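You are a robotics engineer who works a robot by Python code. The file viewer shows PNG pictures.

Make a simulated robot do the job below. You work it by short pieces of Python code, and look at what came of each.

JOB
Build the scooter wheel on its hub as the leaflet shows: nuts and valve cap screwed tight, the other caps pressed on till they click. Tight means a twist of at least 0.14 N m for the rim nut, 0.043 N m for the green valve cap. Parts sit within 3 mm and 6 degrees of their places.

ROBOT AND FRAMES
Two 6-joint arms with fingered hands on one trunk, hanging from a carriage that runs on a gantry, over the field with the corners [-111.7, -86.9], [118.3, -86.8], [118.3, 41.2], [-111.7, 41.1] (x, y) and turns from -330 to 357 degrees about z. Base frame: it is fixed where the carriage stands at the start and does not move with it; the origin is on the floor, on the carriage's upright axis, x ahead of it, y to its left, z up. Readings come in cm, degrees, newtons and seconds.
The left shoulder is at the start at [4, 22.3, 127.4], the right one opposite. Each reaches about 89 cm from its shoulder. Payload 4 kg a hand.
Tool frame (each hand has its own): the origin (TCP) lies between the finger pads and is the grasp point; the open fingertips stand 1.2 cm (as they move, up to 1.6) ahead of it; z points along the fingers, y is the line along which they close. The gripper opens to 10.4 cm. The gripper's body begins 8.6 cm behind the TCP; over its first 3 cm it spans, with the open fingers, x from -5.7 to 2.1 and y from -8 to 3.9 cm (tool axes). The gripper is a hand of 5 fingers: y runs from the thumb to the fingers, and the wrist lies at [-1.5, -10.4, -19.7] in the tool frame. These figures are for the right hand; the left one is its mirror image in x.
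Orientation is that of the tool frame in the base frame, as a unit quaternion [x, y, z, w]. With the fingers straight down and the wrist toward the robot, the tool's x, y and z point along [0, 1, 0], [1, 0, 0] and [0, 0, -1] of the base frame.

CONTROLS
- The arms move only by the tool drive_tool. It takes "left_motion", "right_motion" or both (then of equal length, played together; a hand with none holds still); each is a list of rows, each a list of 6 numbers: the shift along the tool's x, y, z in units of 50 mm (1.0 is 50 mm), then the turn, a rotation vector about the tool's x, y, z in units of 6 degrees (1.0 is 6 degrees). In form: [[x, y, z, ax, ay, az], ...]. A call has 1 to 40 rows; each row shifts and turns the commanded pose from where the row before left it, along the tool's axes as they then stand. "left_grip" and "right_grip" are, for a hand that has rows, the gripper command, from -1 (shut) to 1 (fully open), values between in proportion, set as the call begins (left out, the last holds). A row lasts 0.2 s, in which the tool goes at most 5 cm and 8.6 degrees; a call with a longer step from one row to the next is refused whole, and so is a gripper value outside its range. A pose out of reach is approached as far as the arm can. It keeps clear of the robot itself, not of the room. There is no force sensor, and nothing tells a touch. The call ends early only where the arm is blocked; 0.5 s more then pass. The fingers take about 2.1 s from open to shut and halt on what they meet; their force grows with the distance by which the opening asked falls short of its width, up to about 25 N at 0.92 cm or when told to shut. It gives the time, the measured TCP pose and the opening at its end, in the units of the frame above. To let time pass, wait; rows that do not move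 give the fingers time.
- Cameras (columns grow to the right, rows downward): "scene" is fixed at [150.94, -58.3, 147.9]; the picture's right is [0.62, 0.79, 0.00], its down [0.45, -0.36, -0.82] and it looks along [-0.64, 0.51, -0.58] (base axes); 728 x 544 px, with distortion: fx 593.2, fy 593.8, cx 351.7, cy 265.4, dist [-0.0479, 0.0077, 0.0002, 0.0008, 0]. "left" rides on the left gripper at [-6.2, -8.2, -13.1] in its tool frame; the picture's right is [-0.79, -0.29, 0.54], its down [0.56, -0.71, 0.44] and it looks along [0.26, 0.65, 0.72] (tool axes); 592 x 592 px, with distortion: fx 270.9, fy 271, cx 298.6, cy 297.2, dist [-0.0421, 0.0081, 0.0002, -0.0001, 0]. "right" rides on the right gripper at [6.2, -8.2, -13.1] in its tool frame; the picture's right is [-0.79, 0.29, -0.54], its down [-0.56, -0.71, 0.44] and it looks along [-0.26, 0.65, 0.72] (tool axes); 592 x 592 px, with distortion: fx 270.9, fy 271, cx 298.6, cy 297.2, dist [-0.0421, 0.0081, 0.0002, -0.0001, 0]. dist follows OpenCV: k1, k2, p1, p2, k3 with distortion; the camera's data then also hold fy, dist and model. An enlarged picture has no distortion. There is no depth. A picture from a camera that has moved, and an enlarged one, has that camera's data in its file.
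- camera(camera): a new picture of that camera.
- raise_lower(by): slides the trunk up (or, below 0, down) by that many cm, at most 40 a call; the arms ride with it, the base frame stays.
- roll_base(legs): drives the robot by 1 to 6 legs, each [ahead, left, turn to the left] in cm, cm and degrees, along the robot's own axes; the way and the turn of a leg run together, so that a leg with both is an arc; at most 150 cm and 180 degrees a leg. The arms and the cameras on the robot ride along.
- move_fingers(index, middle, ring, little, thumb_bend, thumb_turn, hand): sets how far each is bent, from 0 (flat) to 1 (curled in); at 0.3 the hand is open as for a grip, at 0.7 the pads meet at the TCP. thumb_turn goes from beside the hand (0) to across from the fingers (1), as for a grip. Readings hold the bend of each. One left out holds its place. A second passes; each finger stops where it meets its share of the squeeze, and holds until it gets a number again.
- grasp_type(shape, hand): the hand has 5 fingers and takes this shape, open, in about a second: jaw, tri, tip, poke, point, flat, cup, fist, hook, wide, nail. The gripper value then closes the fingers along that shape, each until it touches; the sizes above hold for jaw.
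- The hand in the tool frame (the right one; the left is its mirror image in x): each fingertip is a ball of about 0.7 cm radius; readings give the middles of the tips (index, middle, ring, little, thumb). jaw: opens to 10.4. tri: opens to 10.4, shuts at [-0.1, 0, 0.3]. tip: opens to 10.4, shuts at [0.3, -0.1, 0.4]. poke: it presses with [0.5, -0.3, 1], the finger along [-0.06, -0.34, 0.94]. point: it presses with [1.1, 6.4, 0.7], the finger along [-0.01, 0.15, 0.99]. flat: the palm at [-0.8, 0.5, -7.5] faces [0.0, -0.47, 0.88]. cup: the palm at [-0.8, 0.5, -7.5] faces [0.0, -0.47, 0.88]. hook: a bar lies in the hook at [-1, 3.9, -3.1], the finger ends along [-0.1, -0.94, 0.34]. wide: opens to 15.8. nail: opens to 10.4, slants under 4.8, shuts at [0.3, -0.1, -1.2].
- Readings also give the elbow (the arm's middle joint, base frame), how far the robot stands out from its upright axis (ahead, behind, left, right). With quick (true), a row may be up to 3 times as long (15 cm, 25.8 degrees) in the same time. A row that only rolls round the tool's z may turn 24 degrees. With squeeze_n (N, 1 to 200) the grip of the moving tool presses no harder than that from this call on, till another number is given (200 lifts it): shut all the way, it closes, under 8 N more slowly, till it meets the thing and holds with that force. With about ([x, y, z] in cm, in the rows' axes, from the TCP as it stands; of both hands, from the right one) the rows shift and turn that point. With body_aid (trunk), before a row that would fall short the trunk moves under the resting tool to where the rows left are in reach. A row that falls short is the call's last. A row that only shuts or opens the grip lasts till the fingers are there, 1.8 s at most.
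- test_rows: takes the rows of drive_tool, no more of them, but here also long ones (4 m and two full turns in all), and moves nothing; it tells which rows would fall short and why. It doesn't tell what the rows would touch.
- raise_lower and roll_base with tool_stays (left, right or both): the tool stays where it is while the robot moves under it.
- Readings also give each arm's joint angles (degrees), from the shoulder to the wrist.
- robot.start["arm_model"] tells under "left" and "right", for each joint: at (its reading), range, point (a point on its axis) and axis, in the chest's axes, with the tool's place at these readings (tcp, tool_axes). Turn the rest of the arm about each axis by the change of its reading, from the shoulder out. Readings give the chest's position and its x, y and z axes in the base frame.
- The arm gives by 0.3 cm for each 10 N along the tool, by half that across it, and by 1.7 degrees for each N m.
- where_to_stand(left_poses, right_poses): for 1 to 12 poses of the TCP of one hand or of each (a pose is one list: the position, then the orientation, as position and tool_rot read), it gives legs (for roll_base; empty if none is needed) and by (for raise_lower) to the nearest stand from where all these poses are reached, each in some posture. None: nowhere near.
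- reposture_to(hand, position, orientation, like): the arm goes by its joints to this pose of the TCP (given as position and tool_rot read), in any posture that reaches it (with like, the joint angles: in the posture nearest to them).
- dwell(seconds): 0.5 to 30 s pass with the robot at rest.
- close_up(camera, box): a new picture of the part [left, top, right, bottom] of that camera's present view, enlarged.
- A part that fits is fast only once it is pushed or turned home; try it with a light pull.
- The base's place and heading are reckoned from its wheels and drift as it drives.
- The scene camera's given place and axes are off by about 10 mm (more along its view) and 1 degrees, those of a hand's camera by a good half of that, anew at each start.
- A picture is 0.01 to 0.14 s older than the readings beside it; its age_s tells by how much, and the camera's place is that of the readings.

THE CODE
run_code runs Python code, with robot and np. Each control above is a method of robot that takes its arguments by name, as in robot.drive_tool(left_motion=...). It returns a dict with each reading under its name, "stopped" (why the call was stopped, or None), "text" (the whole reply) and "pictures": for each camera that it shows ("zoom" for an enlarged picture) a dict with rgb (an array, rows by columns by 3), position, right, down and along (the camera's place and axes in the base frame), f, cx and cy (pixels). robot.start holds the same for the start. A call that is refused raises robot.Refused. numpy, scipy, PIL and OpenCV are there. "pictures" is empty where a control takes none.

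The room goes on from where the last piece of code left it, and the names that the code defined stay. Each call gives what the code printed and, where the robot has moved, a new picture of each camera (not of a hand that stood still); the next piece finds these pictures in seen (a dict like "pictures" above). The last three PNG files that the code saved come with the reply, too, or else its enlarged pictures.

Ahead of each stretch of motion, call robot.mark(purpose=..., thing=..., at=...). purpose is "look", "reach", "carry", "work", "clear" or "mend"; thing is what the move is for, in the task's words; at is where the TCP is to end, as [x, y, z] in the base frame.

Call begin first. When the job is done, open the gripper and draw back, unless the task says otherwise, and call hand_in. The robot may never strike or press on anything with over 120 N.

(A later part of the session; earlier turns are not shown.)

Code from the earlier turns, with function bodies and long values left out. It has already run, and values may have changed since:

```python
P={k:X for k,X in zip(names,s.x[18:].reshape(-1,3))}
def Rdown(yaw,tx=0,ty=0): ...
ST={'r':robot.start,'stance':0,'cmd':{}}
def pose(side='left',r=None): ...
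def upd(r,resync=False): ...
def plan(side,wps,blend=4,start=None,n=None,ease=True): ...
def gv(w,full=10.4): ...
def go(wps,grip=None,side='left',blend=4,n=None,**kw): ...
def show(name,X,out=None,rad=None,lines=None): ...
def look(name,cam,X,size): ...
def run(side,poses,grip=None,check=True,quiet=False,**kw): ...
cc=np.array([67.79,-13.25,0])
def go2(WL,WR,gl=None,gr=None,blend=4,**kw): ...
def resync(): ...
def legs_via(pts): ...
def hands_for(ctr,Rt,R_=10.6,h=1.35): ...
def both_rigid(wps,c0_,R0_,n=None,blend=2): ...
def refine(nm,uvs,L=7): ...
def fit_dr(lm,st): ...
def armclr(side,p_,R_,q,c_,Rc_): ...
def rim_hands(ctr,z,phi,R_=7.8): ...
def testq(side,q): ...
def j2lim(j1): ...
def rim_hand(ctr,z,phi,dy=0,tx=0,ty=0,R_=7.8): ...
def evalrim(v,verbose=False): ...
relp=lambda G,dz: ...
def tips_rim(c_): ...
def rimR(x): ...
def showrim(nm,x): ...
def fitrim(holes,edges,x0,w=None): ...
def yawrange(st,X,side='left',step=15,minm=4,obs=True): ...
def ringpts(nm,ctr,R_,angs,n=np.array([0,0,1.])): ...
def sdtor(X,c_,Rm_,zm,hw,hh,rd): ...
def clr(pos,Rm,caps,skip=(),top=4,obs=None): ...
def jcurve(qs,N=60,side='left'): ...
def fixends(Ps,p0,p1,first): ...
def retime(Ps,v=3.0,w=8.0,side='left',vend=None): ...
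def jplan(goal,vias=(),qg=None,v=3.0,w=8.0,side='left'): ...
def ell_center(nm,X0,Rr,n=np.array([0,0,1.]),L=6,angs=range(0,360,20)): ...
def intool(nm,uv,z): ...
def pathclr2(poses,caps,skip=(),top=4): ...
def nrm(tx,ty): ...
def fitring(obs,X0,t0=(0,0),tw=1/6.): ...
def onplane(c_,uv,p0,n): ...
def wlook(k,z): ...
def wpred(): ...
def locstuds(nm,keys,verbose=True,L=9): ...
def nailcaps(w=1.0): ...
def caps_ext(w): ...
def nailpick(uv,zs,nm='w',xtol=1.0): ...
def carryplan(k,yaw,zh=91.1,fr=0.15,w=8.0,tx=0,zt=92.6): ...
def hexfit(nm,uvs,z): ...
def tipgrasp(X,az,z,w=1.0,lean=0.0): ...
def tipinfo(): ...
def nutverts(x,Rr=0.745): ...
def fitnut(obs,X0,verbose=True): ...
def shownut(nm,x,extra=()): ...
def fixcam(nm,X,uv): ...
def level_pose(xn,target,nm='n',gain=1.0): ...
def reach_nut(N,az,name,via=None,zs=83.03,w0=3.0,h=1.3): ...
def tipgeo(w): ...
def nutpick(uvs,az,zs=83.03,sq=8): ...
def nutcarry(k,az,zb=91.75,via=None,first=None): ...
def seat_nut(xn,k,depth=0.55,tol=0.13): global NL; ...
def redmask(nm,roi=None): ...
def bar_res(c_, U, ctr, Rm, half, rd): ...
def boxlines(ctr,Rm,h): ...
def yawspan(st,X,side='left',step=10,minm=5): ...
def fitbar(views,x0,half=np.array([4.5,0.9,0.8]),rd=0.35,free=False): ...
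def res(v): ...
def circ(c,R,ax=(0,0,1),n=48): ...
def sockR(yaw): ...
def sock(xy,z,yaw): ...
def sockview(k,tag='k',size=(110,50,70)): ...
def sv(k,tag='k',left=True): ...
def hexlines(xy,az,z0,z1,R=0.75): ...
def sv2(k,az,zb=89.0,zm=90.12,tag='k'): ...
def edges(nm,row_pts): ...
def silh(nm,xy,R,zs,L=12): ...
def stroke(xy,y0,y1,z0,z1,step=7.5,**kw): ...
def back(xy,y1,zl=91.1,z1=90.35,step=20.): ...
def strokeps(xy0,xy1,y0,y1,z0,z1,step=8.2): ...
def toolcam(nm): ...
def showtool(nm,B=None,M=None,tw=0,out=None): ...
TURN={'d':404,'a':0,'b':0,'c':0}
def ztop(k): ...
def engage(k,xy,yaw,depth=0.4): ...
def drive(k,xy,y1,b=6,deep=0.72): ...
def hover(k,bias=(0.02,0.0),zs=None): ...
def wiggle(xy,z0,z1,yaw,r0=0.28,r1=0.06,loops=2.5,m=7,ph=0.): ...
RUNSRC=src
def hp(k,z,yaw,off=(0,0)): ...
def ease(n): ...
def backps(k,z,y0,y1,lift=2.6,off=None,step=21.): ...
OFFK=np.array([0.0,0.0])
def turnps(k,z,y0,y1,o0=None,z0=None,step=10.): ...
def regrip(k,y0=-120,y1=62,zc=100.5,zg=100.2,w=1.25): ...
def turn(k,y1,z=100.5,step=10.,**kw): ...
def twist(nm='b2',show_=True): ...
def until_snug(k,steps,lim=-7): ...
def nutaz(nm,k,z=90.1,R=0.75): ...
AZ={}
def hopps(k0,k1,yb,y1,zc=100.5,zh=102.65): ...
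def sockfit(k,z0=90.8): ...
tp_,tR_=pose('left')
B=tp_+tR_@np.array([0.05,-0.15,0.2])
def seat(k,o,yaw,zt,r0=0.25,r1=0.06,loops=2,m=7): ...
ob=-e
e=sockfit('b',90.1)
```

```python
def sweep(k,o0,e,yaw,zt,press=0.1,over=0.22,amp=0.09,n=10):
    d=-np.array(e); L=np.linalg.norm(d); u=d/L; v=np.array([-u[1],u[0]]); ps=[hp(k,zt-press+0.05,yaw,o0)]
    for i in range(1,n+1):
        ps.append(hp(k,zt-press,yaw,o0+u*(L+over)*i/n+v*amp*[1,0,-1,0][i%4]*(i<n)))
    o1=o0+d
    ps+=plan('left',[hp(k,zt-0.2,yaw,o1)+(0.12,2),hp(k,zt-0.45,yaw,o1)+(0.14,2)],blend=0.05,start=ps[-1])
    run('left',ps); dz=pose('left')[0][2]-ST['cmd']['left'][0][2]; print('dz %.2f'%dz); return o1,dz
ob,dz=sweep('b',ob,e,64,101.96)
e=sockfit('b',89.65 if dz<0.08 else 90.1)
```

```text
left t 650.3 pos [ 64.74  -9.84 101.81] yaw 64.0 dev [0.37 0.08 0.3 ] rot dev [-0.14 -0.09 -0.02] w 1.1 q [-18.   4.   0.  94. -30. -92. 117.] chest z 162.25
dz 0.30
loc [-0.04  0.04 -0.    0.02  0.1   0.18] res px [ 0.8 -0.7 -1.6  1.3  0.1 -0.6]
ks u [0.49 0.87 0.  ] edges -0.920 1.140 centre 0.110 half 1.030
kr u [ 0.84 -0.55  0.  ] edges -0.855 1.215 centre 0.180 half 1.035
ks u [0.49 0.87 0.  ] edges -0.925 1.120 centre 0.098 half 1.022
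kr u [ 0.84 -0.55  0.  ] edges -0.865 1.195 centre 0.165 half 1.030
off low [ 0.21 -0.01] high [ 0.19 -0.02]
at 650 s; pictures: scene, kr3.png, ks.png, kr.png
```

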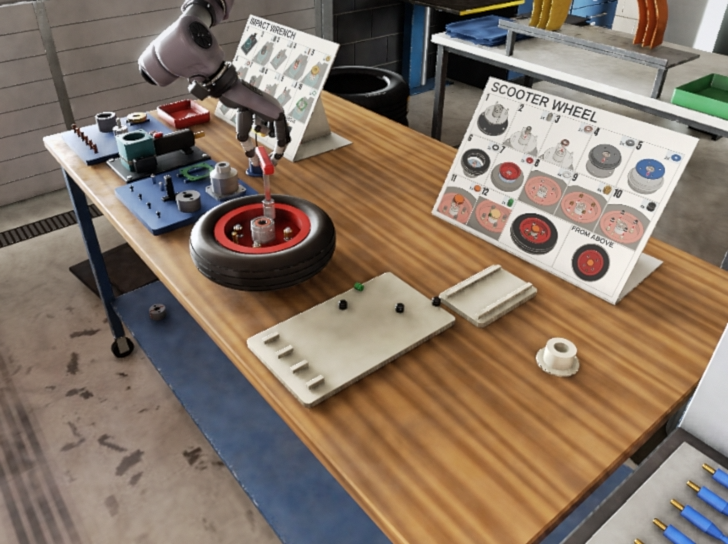

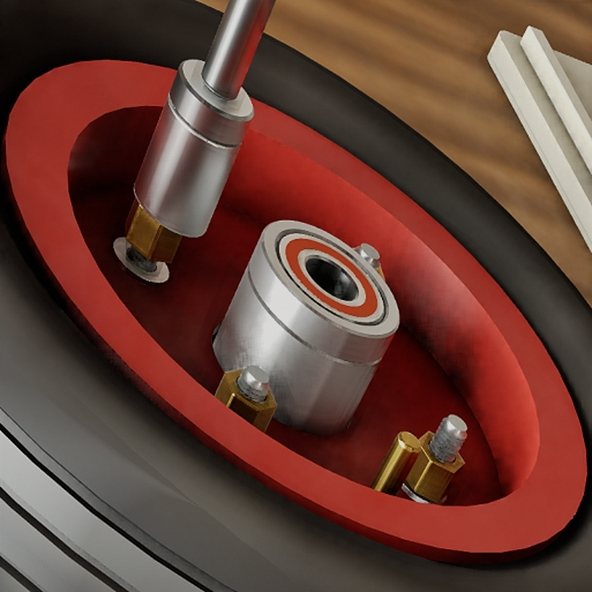

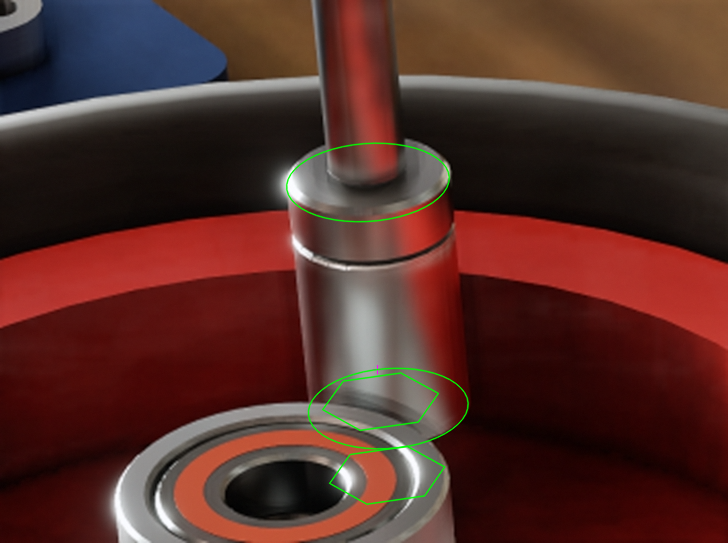

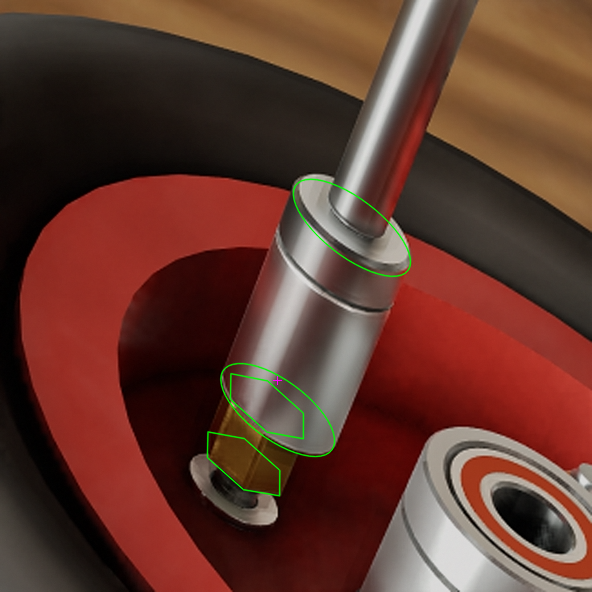

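```python
go([hp('b',102.45,64,ob)+(0.35,2),hp('b',102.15,64,ob)+(0.12,2)],blend=0.05)
e=sockfit('b',90.3); twist('b2')
```

```text
left t 651.8 pos [ 64.51  -9.83 101.86] yaw 64.0 dev [ 0.14  0.09 -0.29] rot dev [-0.03 -0.11 -0.02] w 1.11 q [-18.   4.   0.  94. -30. -93. 117.] chest z 162.24
loc [-0.02  0.03 -0.02 -0.04  0.03  0.19] res px [10.9  5.  -2.4 -0.5 -0.8 -2.3]
ks u [0.49 0.87 0.  ] edges -1.085 0.965 centre -0.060 half 1.025
kr u [ 0.84 -0.55  0.  ] edges -1.135 0.935 centre -0.100 half 1.035
ks u [0.49 0.87 0.  ] edges -1.065 0.975 centre -0.045 half 1.020
kr u [ 0.84 -0.55  0.  ] edges -1.135 0.930 centre -0.102 half 1.032
off low [-0.13 -0.02] high [-0.13 -0.  ]
twist -5 dy -0.20 score 2.27
at 652 s; pictures: scene, ks.png, kr.png, b2.png
```

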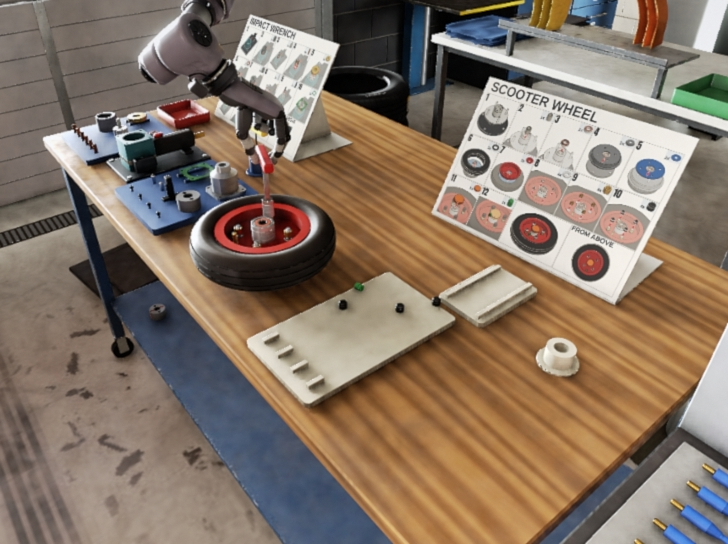

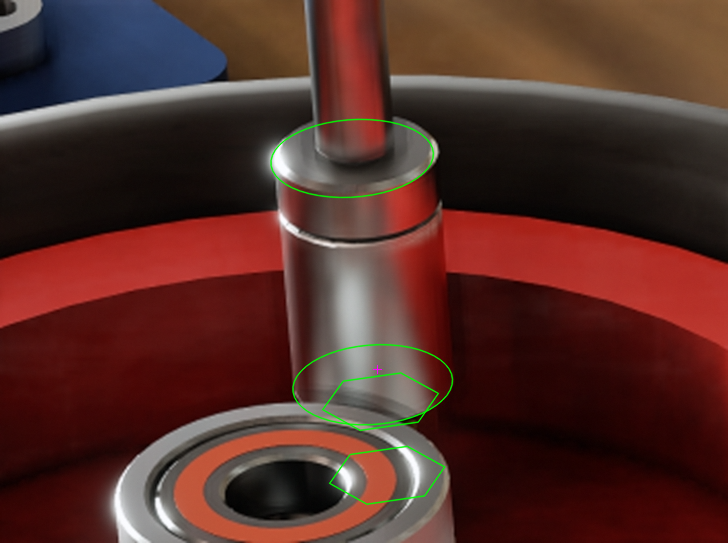

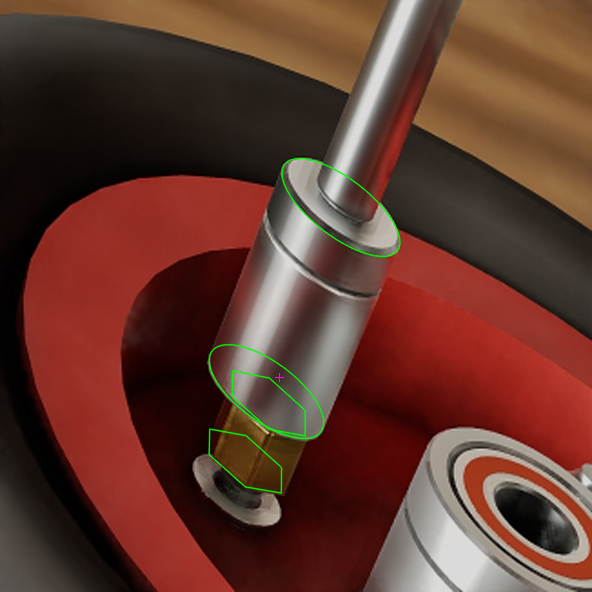

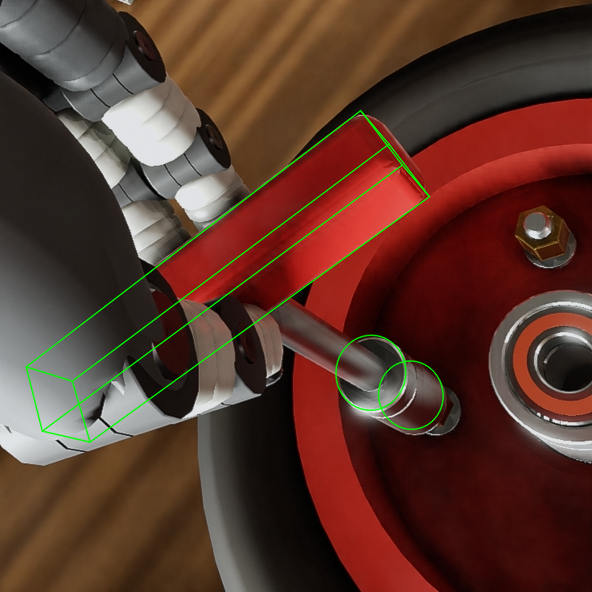

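```python
def seat2(k,o,yaw,zt,r=0.11,loops=2.5,m=6,g0=0.1,g1=-0.16):
    ps=[hp(k,zt+g0+0.04,yaw,o)]; n=int(loops*m)
    for i in range(1,n+1):
        a=2*np.pi*i/m; ps.append(hp(k,zt+g0+(g1-g0)*i/n,yaw,o+r*np.array([np.cos(a),np.sin(a)])))
    ps+=plan('left',[hp(k,zt-0.42,yaw,o)+(0.14,2)],start=ps[-1])
    run('left',ps); ST['yaw']=yaw
    dz=pose('left')[0][2]-ST['cmd']['left'][0][2]; print('dz %.2f'%dz); return dz
ob=ob-e*0.9
dz=seat2('b',ob,64,101.98)
e=sockfit('b',89.65 if dz<0.08 else 90.1)
```

```text
left t 656.3 pos [ 64.5   -9.89 101.46] yaw 64.0 dev [ 0.01  0.02 -0.1 ] rot dev [-0.03 -0.11 -0.02] w 1.06 q [-18.   4.   0.  93. -30. -92. 118.] chest z 162.24
dz -0.10
loc [-0.03  0.05  0.    0.06  0.13  0.14] res px [ 6.4 -3.4 -2.   1.6 -0.9  0.2]
ks u [0.49 0.87 0.  ] edges -1.085 0.965 centre -0.060 half 1.025
kr u [ 0.84 -0.55  0.  ] edges -1.000 1.070 centre 0.035 half 1.035
ks u [0.49 0.87 0.  ] edges -1.070 0.905 centre -0.082 half 0.988
kr u [ 0.84 -0.55  0.  ] edges -1.000 1.065 centre 0.033 half 1.033
off low [-0.01 -0.08] high [-0.03 -0.1 ]
at 656 s; pictures: scene, left, kr3.png, ks.png, kr.png
```

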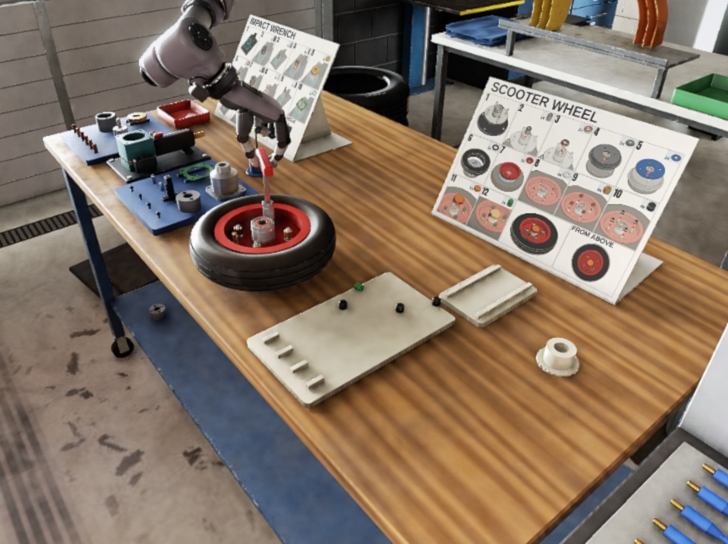

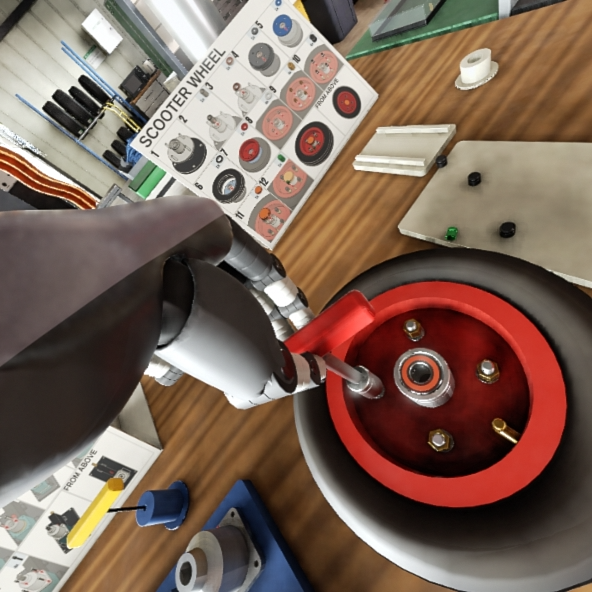

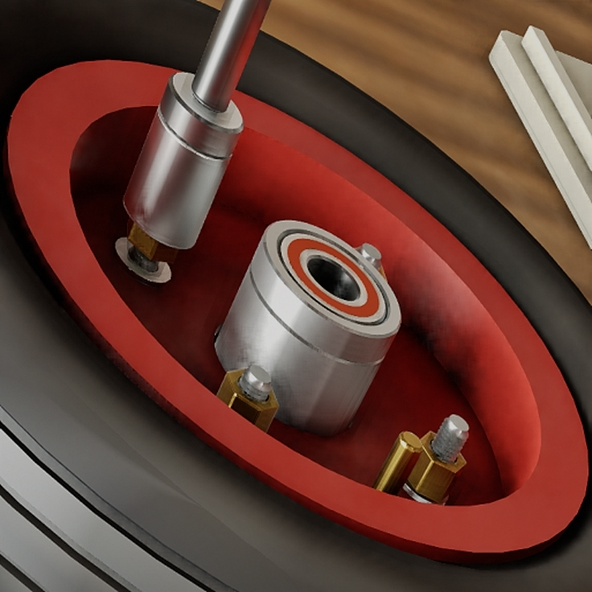

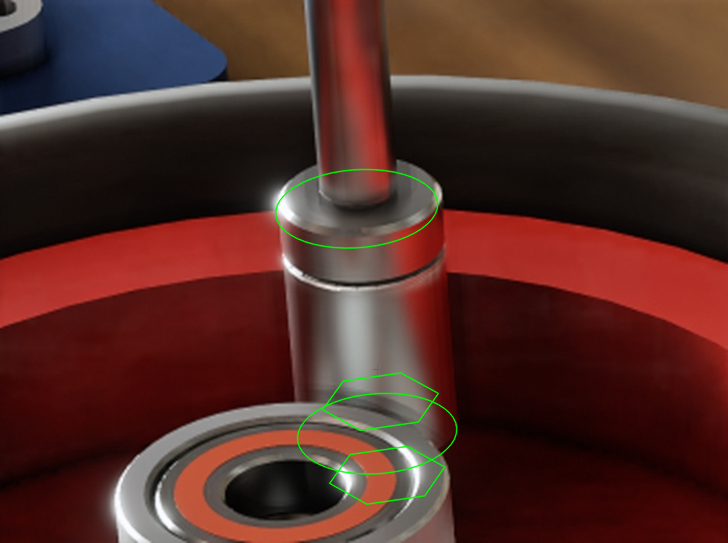

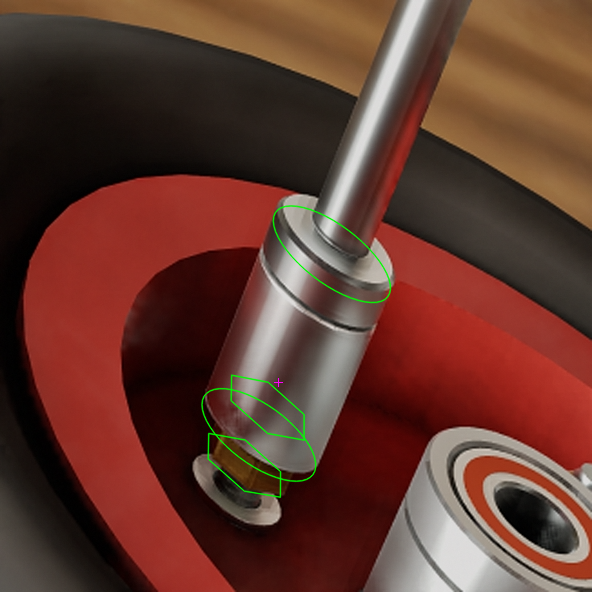

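```python
def first(k,o,y1=-122,z=100.6):
    y0=ST['yaw']; z0=ST['cmd']['left'][0][2]; n=int(np.ceil((y0-y1)/8.3))+1
    ps=[hp(k,z0-0.35,y0,o)]+[hp(k,z0-0.35+(z-z0+0.35)*min(1,2*s),y0+(y1-y0)*s,o+(OFFK-o)*min(1,2*s)) for s in ease(n)]
    run('left',ps); TURN[k]+=y0-y1-3; ST['yaw']=y1
robot.mark(purpose='work',thing='screw rim nut down with T-handle',at=[64.6,-10.0,100.5])
first('b',ob); t=twist('b1')
look('kr','right',P['stud_b']+[0,0,0.3],44)
ok=abs(t)<7
for i in range(2):
    ok=ok and regrip('b',y0=ST['yaw'],zc=ST['cmd']['left'][0][2])
    if not ok: break
    TURN['b']-=2; turn('b',-120); t=twist('b2'); ok=abs(t)<7
look('ks2','scene',np.r_[P['stud_b'][:2],96],130)
```

```text
left t 661.7 pos [ 64.54  -9.93 100.51] yaw -122.3 dev [ 0.07  0.1  -0.09] rot dev [-0.05  0.25 -0.27] w 1.09 q [-26.  42.   0.  94.  81. -60. -88.] chest z 162.24
twist -5 dy -0.26 score 3.01
regrip w 1.63 dz -0.15
b turned 363 w 1.41 dev [ 0.07  0.15 -0.21] rot dev [-0.28 -0.16 -0.13]
twist -2 dy -0.14 score 2.80
regrip w 1.48 dz -0.13
b turned 543 w 1.46 dev [ 0.11  0.12 -0.15] rot dev [-0.13  0.39 -0.38]
twist -3 dy -0.14 score 2.99
at 685 s; pictures: scene, left, kr.png, b2.png, ks2.png
```

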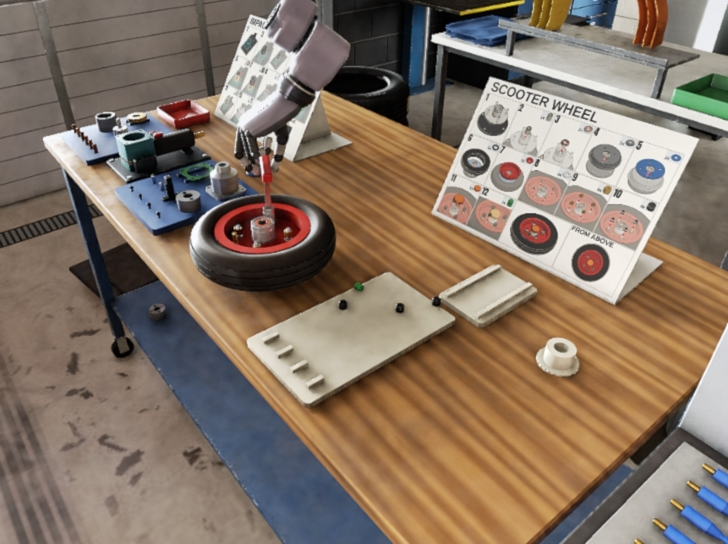

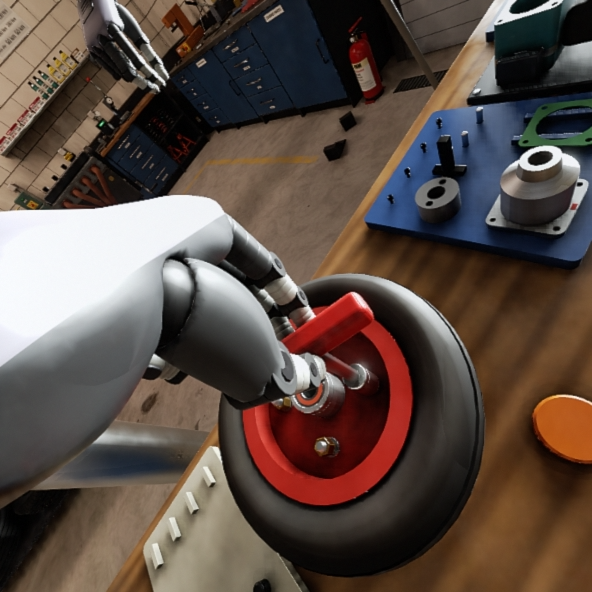

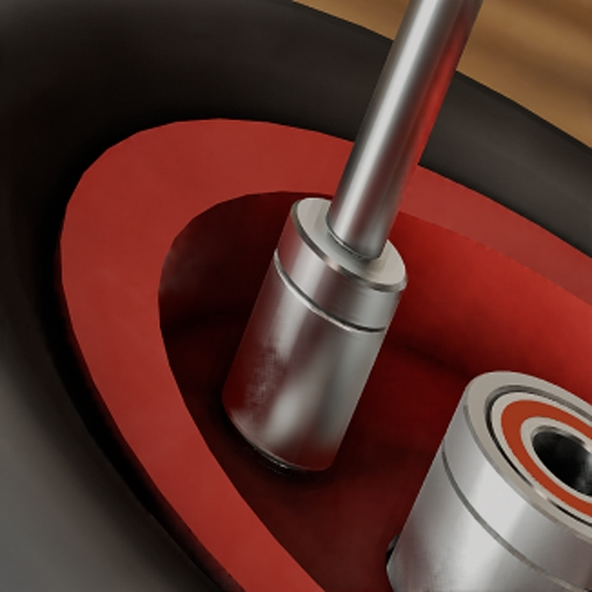

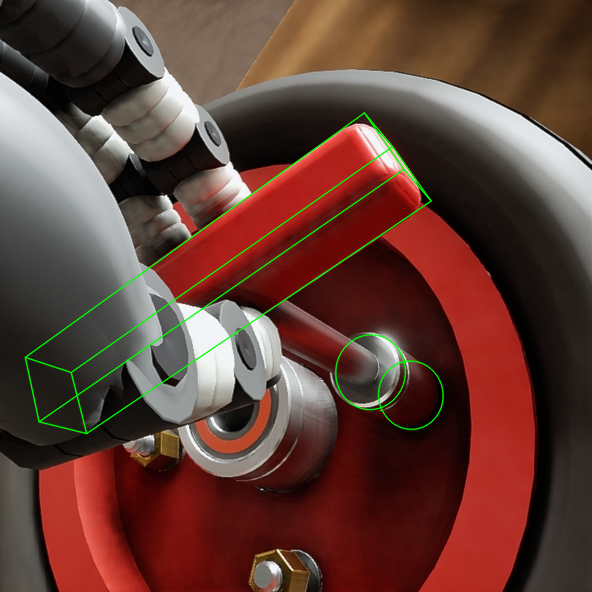

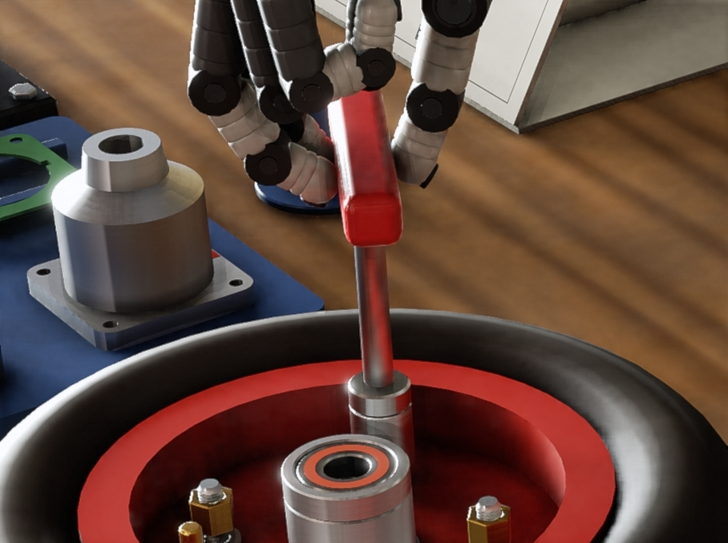

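```python
def cycles(k,n):
    for i in range(n):
        if not regrip(k,y0=ST['yaw'],zc=ST['cmd']['left'][0][2]): return False
        TURN[k]-=2; turn(k,-120); t=twist('b2')
        if abs(t)>=7: return False
    return True
ok=cycles('b',4)
if ok and regrip('b'):
    TURN['b']-=2; snug=until_snug('b',[-30,-70,-110]); print('snug',snug)
```

```text
regrip w 1.51 dz -0.15
b turned 723 w 1.36 dev [ 0.19  0.12 -0.14] rot dev [ 0.06  0.22 -0.13]
twist -1 dy -0.16 score 2.82
regrip w 1.61 dz -0.32
at 703 s; pictures: scene, left, b2.png
```

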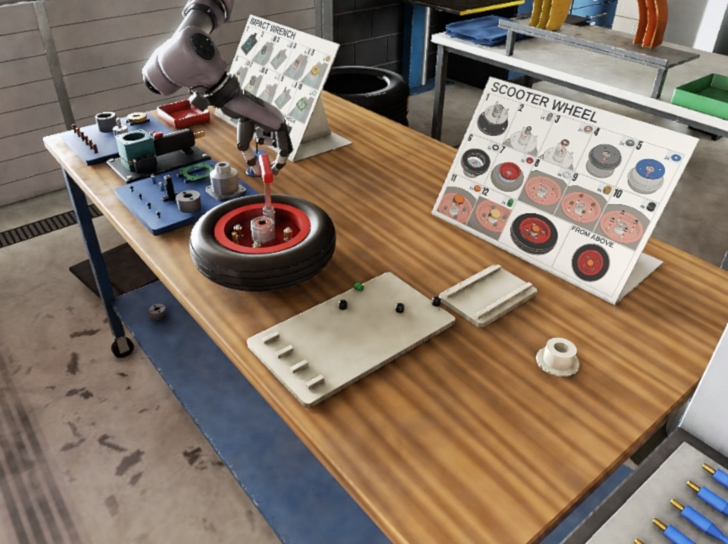

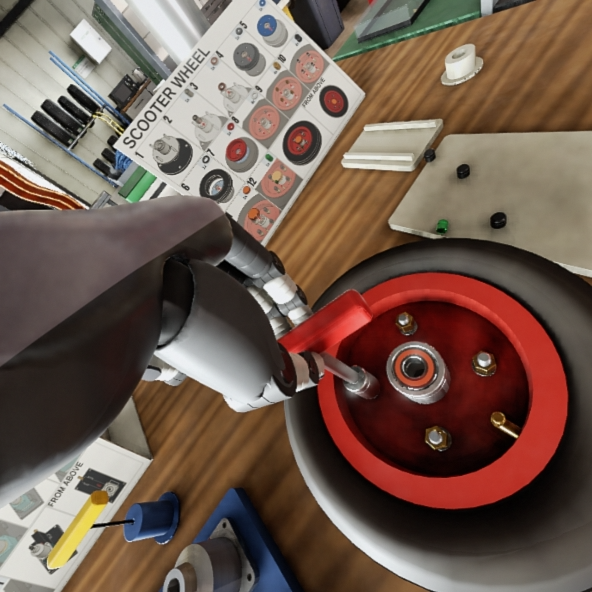

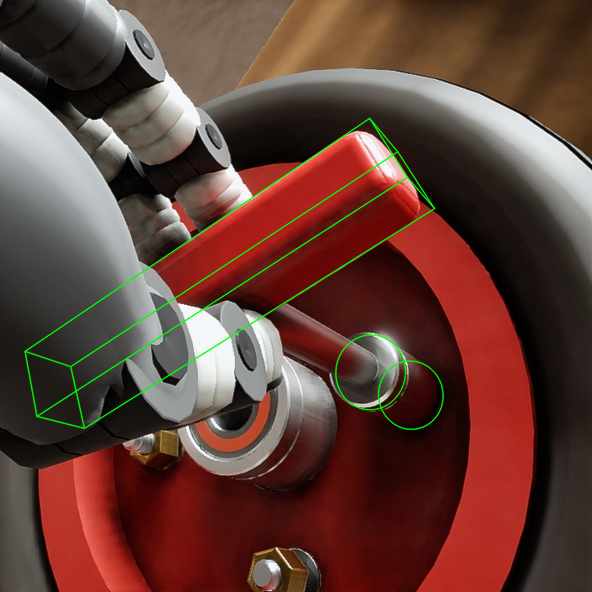

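```python
def regrip(k,y0=-120,y1=62,zc=100.5,zg=100.22,w=1.25):
    c=ST['cmd']['left']; lift=2.45
    ps=[c,c]+[hp(k,zc+(zg+lift-zc)*s,y0,OFFK) for s in (0.35,0.85)]+[hp(k,zg+lift,y0+6,OFFK)]
    n=int(np.ceil((y1-y0-12)/21.))+1
    ps+=[hp(k,zg+lift,y0+6+(y1-y0-12)*s,OFFK) for s in ease(n)]
    ps+=[hp(k,zg+lift*0.9,y1,OFFK)]+[hp(k,zg+lift*s,y1,OFFK) for s in (0.5,0.15,0)]
    run('left',ps,grip=gv(3.6),quiet=True)
    r=robot.drive_tool(left_motion=[[0]*6],left_grip=gv(w)); upd(r)
    dz=pose('left')[0][2]-ST['cmd']['left'][0][2]; ww=r['left_grip_width']; print('regrip w %.2f dz %.2f'%(ww,dz)); ST['yaw']=y1
    return 1.25<ww<1.95 and -0.48<dz<0.25
TURN['b']-=2; turn('b',-120); t=twist('b2')
ok=abs(t)<7 and cycles('b',2)
if ok and regrip('b'):
    TURN['b']-=2; snug=until_snug('b',[-30,-70,-110]); print('snug',snug)
```

```text
b turned 903 w 1.65 dev [ 0.28  0.17 -0.29] rot dev [-0.44  0.12 -0.02]
twist -4 dy 0.02 score 2.98
regrip w 1.73 dz -0.12
cmd resync [ 0.28  0.18 -0.16] [ 0.02  0.01 -0.15]
b turned 1083 w 1.55 dev [-0.13  0.01 -0.  ] rot dev [-0.18  0.27  0.02]
twist -6 dy -0.08 score 2.97
regrip w 1.67 dz -0.07
b turned 1263 w 1.39 dev [ 0.02 -0.04  0.  ] rot dev [ 0.03  0.11 -0.02]
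twist -3 dy -0.14 score 2.92
regrip w 1.53 dz -0.15
b turned 1353 w 1.5 dev [ 0.14 -0.01 -0.07] rot dev [-0.1  -0.06  0.1 ]
twist -5 dy -0.20 score 2.96
b turned 1393 w 1.39 dev [ 0.15  0.01 -0.05] rot dev [-0.03 -0.47 -0.19]
twist -6 dy -0.20 score 3.17
b turned 1433 w 1.46 dev [ 0.12  0.09 -0.03] rot dev [-0.09  0.13  0.08]
twist -9 dy -0.26 score 2.70
snug True
at 743 s; pictures: scene, left, b2.png
```

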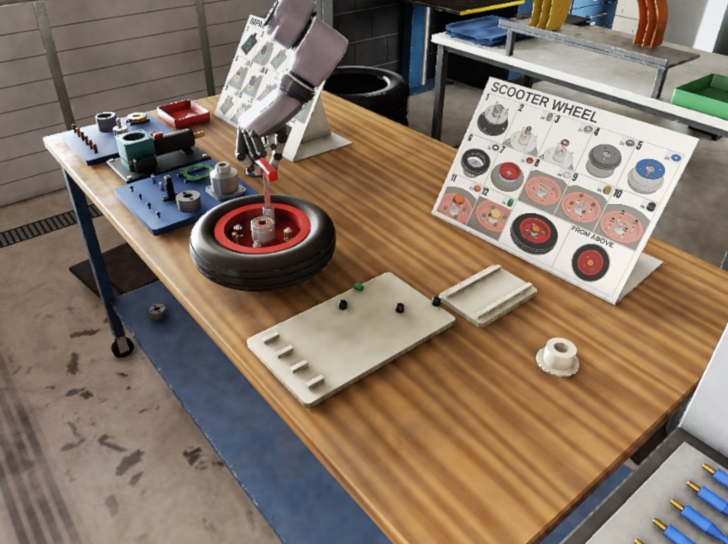

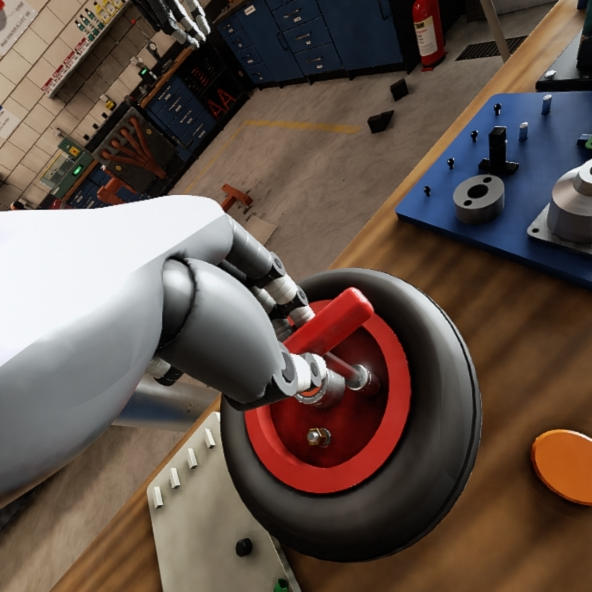

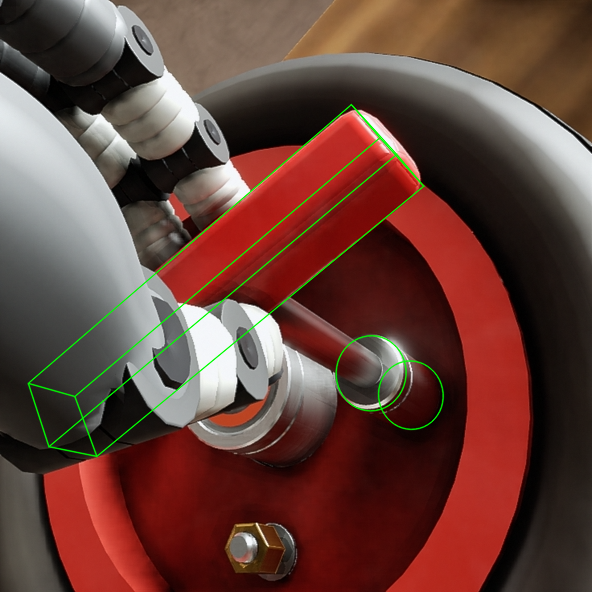

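```python
exec(RUNSRC.replace(">0.35 or",">0.2 or"))
robot.mark(purpose='work',thing='tighten rim nut with T-handle',at=[64.6,-10.0,100.5])
def tighten(k,steps,lim=-19):
    r=robot.drive_tool(left_motion=[[0]*6],left_grip=gv(0.35)); upd(r)
    for y in steps:
        turn(k,y,step=6); t=twist('b1'); print('bar yaw',ST['yaw']-t)
        if t<=lim: break
    return t
t=tighten('b',[-155,-172,-186])
look('kr','right',P['stud_b']+[0,0,0.3],44)
```

```text
b turned 1478 w 1.08 dev [ 0.1   0.07 -0.03] rot dev [-0.1   0.06  0.32]
twist -12 dy -0.16 score 2.60
bar yaw -143.0
b turned 1495 w 1.06 dev [ 0.11  0.02 -0.03] rot dev [-0.11  0.4   0.19]
twist -15 dy -0.22 score 2.86
bar yaw -157.0
b turned 1509 w 1.06 dev [ 0.05 -0.05 -0.07] rot dev [-0.07  0.25  0.57]
twist -18 dy -0.26 score 3.16
bar yaw -168.0
at 749 s; pictures: scene, left, b1.png, kr.png
```

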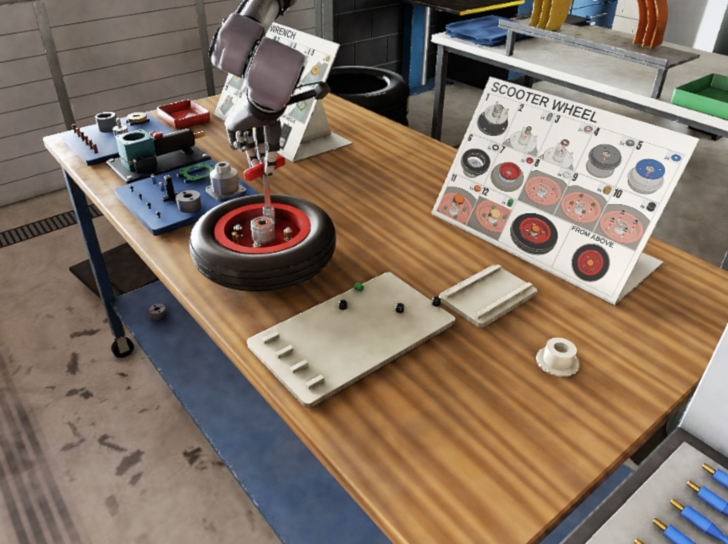

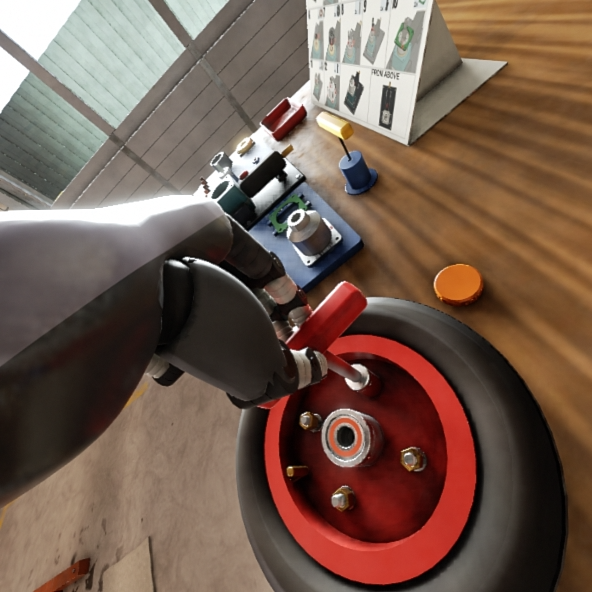

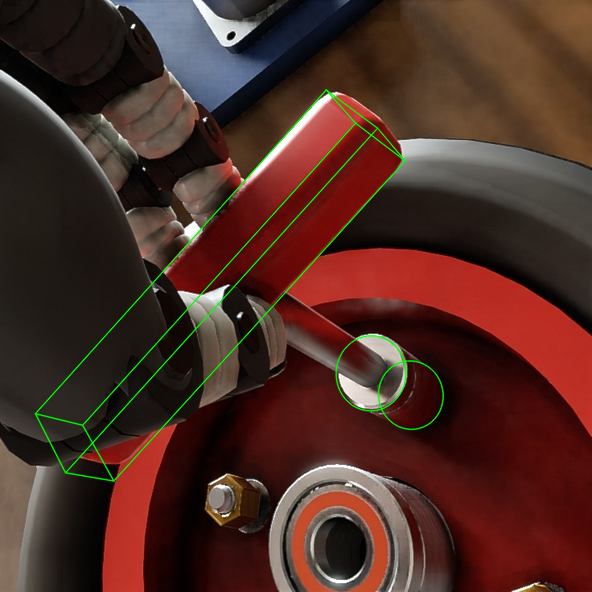

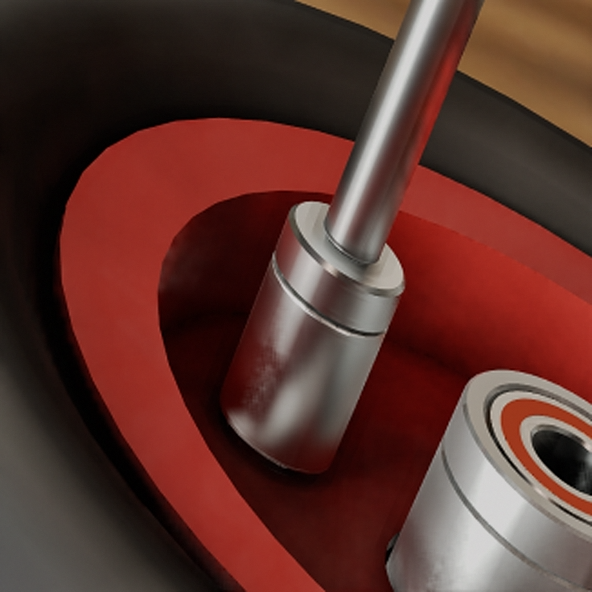

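```python
p_=hp('a',102.3,81)[0]
robot.mark(purpose='carry',thing='T-handle socket onto next rim nut',at=[float(v) for v in p_])
ps,p2=hopps('b','a',-165,81,zh=102.6)
run('left',ps,grip=gv(0.8)); t=twist('b1')
if 1.0<ST['r']['left_grip_width']<1.7 and abs(t)<8:
    run('left',p2); t=twist('b2')
    e=sockfit('a',90.8)
```

```text
left t 751.2 pos [ 64.41 -10.1  102.43] yaw -165.0 dev [-0.08 -0.1  -0.17] rot dev [-0.14 -0.18 -0.05] w 1.21 q [ -14.   36.    0.   92.   69.  -94. -116.] chest z 162.24
twist -1 dy -0.08 score 2.87
Traceback (most recent call last):
  File "code371", line 6, in <module>
    run('left',p2); t=twist('b2')
    ~~~^^^^^^^^^^^
RuntimeError: IK fails {'ok': False, 'at': array([ 64.51, -12.29, 104.4 ]), 'q': array([  -4.,   23.,    0.,   92.,   43., -115., -145.])}
at 751 s; pictures: scene, left, b1.png
```

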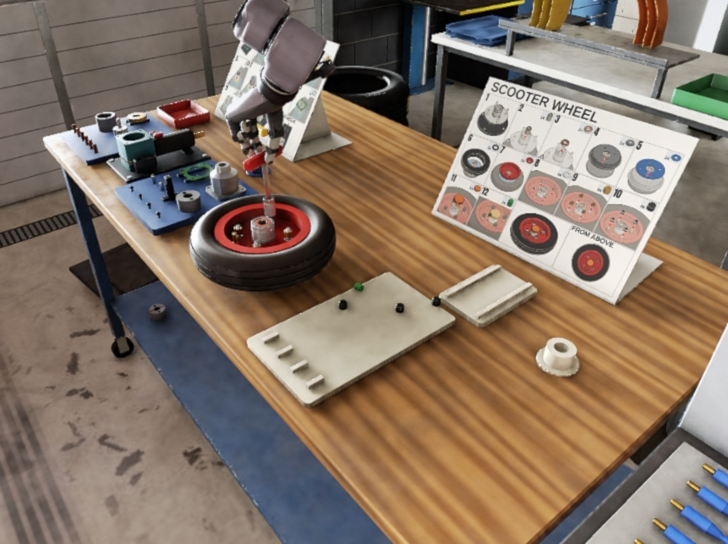

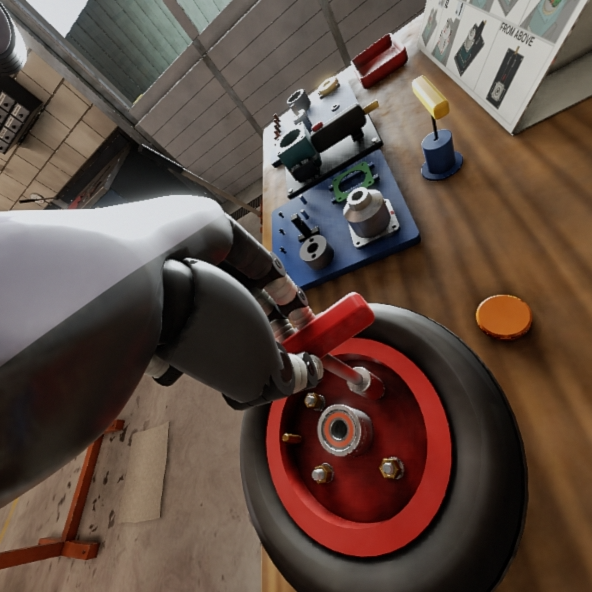

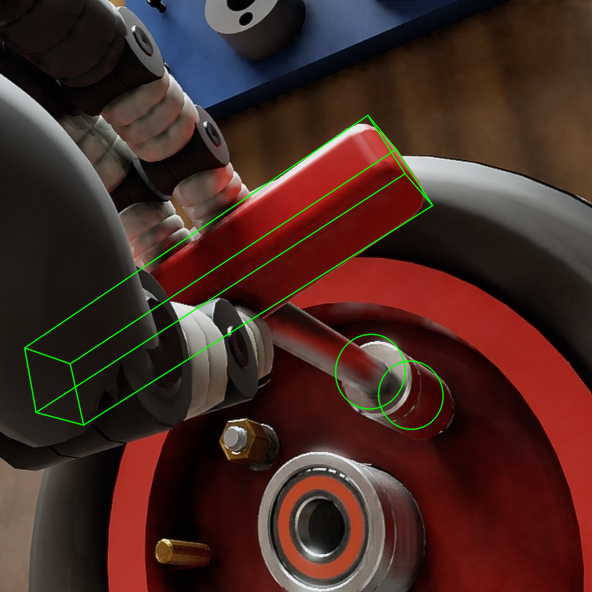

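```python
def hop2(k0,k1,yb,y1,zh=102.6,zt=104.3):
    o01=P['stud_'+k1][:2]-P['stud_'+k0][:2]; ps=[]; y=yb
    for z in (103.2,103.9): y+=7; ps.append(hp(k0,z,y,OFFK))
    for s in ease(6): y+=8.2; ps.append(hp(k0,zt,y,OFFK+o01*s))
    ye=y1-14; n=int(np.ceil((ye-y)/21.))+1
    ps+=[hp(k1,zt,y+(ye-y)*s,OFFK) for s in ease(n)]
    ps+=[hp(k1,zt-0.5,y1-7,OFFK),hp(k1,zt-1.1,y1-2,OFFK),hp(k1,zh+0.2,y1,OFFK),hp(k1,zh,y1,OFFK)]
    ST['yaw']=y1; return ps
run('left',hop2('b','a',-165,83.5)); t=twist('b2')
e=sockfit('a',90.8)
```

```text
left t 756.1 pos [ 64.54 -16.58 102.69] yaw 83.2 dev [-0.02 -0.07  0.09] rot dev [ 0.1  -0.24 -0.27] w 1.23 q [  -5.   -1.    0.   85.  -29. -106.  131.] chest z 162.24
twist -7 dy -0.40 score 2.24
loc [-0.05  0.03 -0.02  0.    0.09  0.15] res px [ 0.6 -0.2 -0.2  0.2 -0.9 -0. ]
ks u [0.43 0.9  0.  ] edges -1.235 0.750 centre -0.242 half 0.992
kr u [ 0.8 -0.6  0. ] edges -1.250 1.255 centre 0.003 half 1.253
ks u [0.43 0.9  0.  ] edges -1.205 0.760 centre -0.222 half 0.982
kr u [ 0.8 -0.6  0. ] edges -1.250 1.240 centre -0.005 half 1.245
off low [-0.16 -0.22] high [-0.15 -0.2 ]
at 756 s; pictures: scene, left, kr3.png, ks.png, kr.png
```

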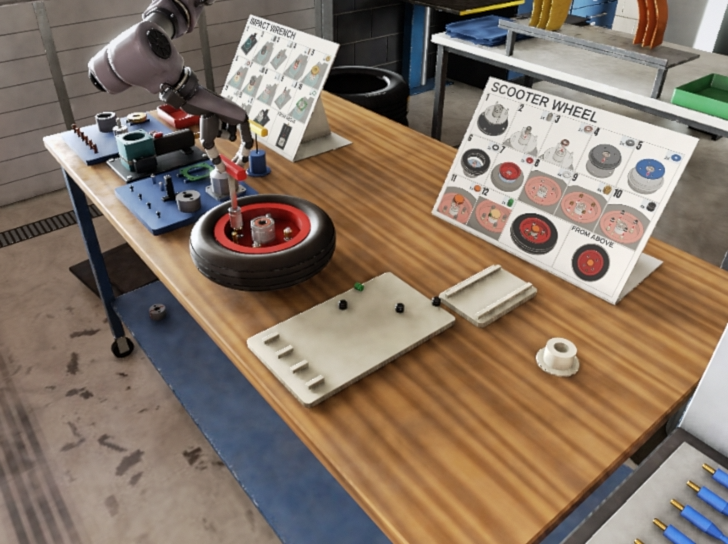

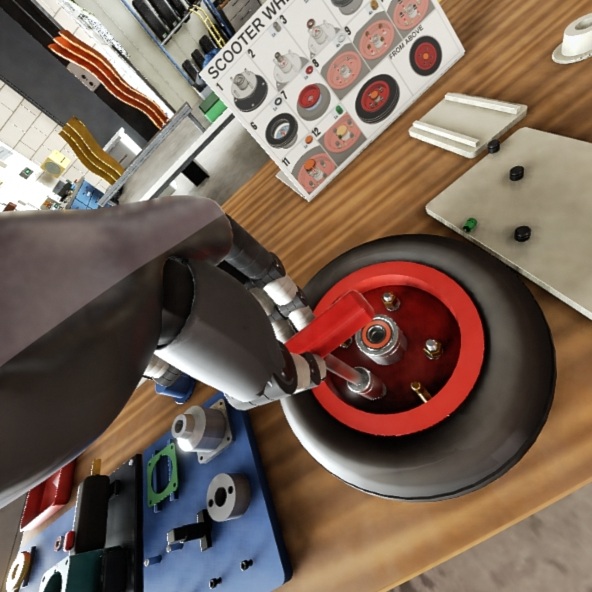

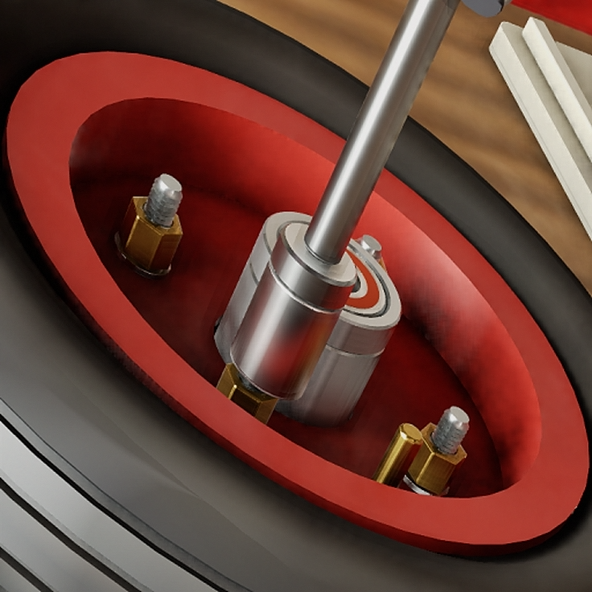

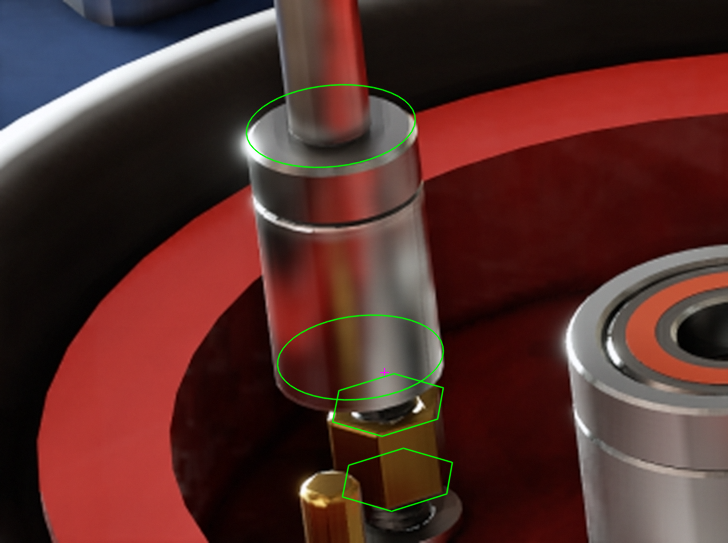

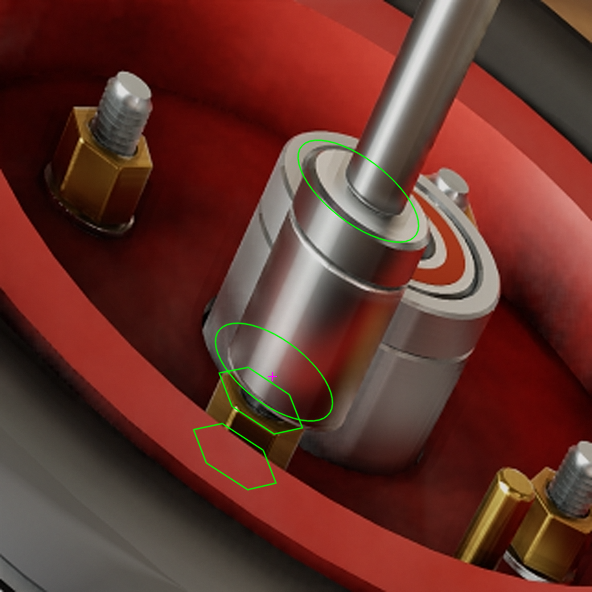

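```python
e=np.array([0.095,-0.257]); M=np.r_[P['stud_a'][:2]+e,90.77]
show('kr',[P['stud_a']],lines=[circ(M,1.02),circ(M+[0,0,3.3],1.02)]+hexlines(P['stud_a'],AZ['a'],89.0,90.1)[:2])
look('ks2','scene',np.r_[P['stud_a'][:2],102.3],100)
tp_,tR_=pose('left'); B=tp_+tR_@np.array([0.05,-0.15,0.3]); show('ks2',[B],lines=boxlines(B,Rdown(85),np.array([4.45,.85,.85])))
showtool('b2',B=np.array([0.05,-0.15,0.2]),M=np.array([0.05,-0.2,11.7]),tw=-1.5,out='b2')
```

```text
at 756 s; pictures: kr.png, ks2.png, b2.png
```

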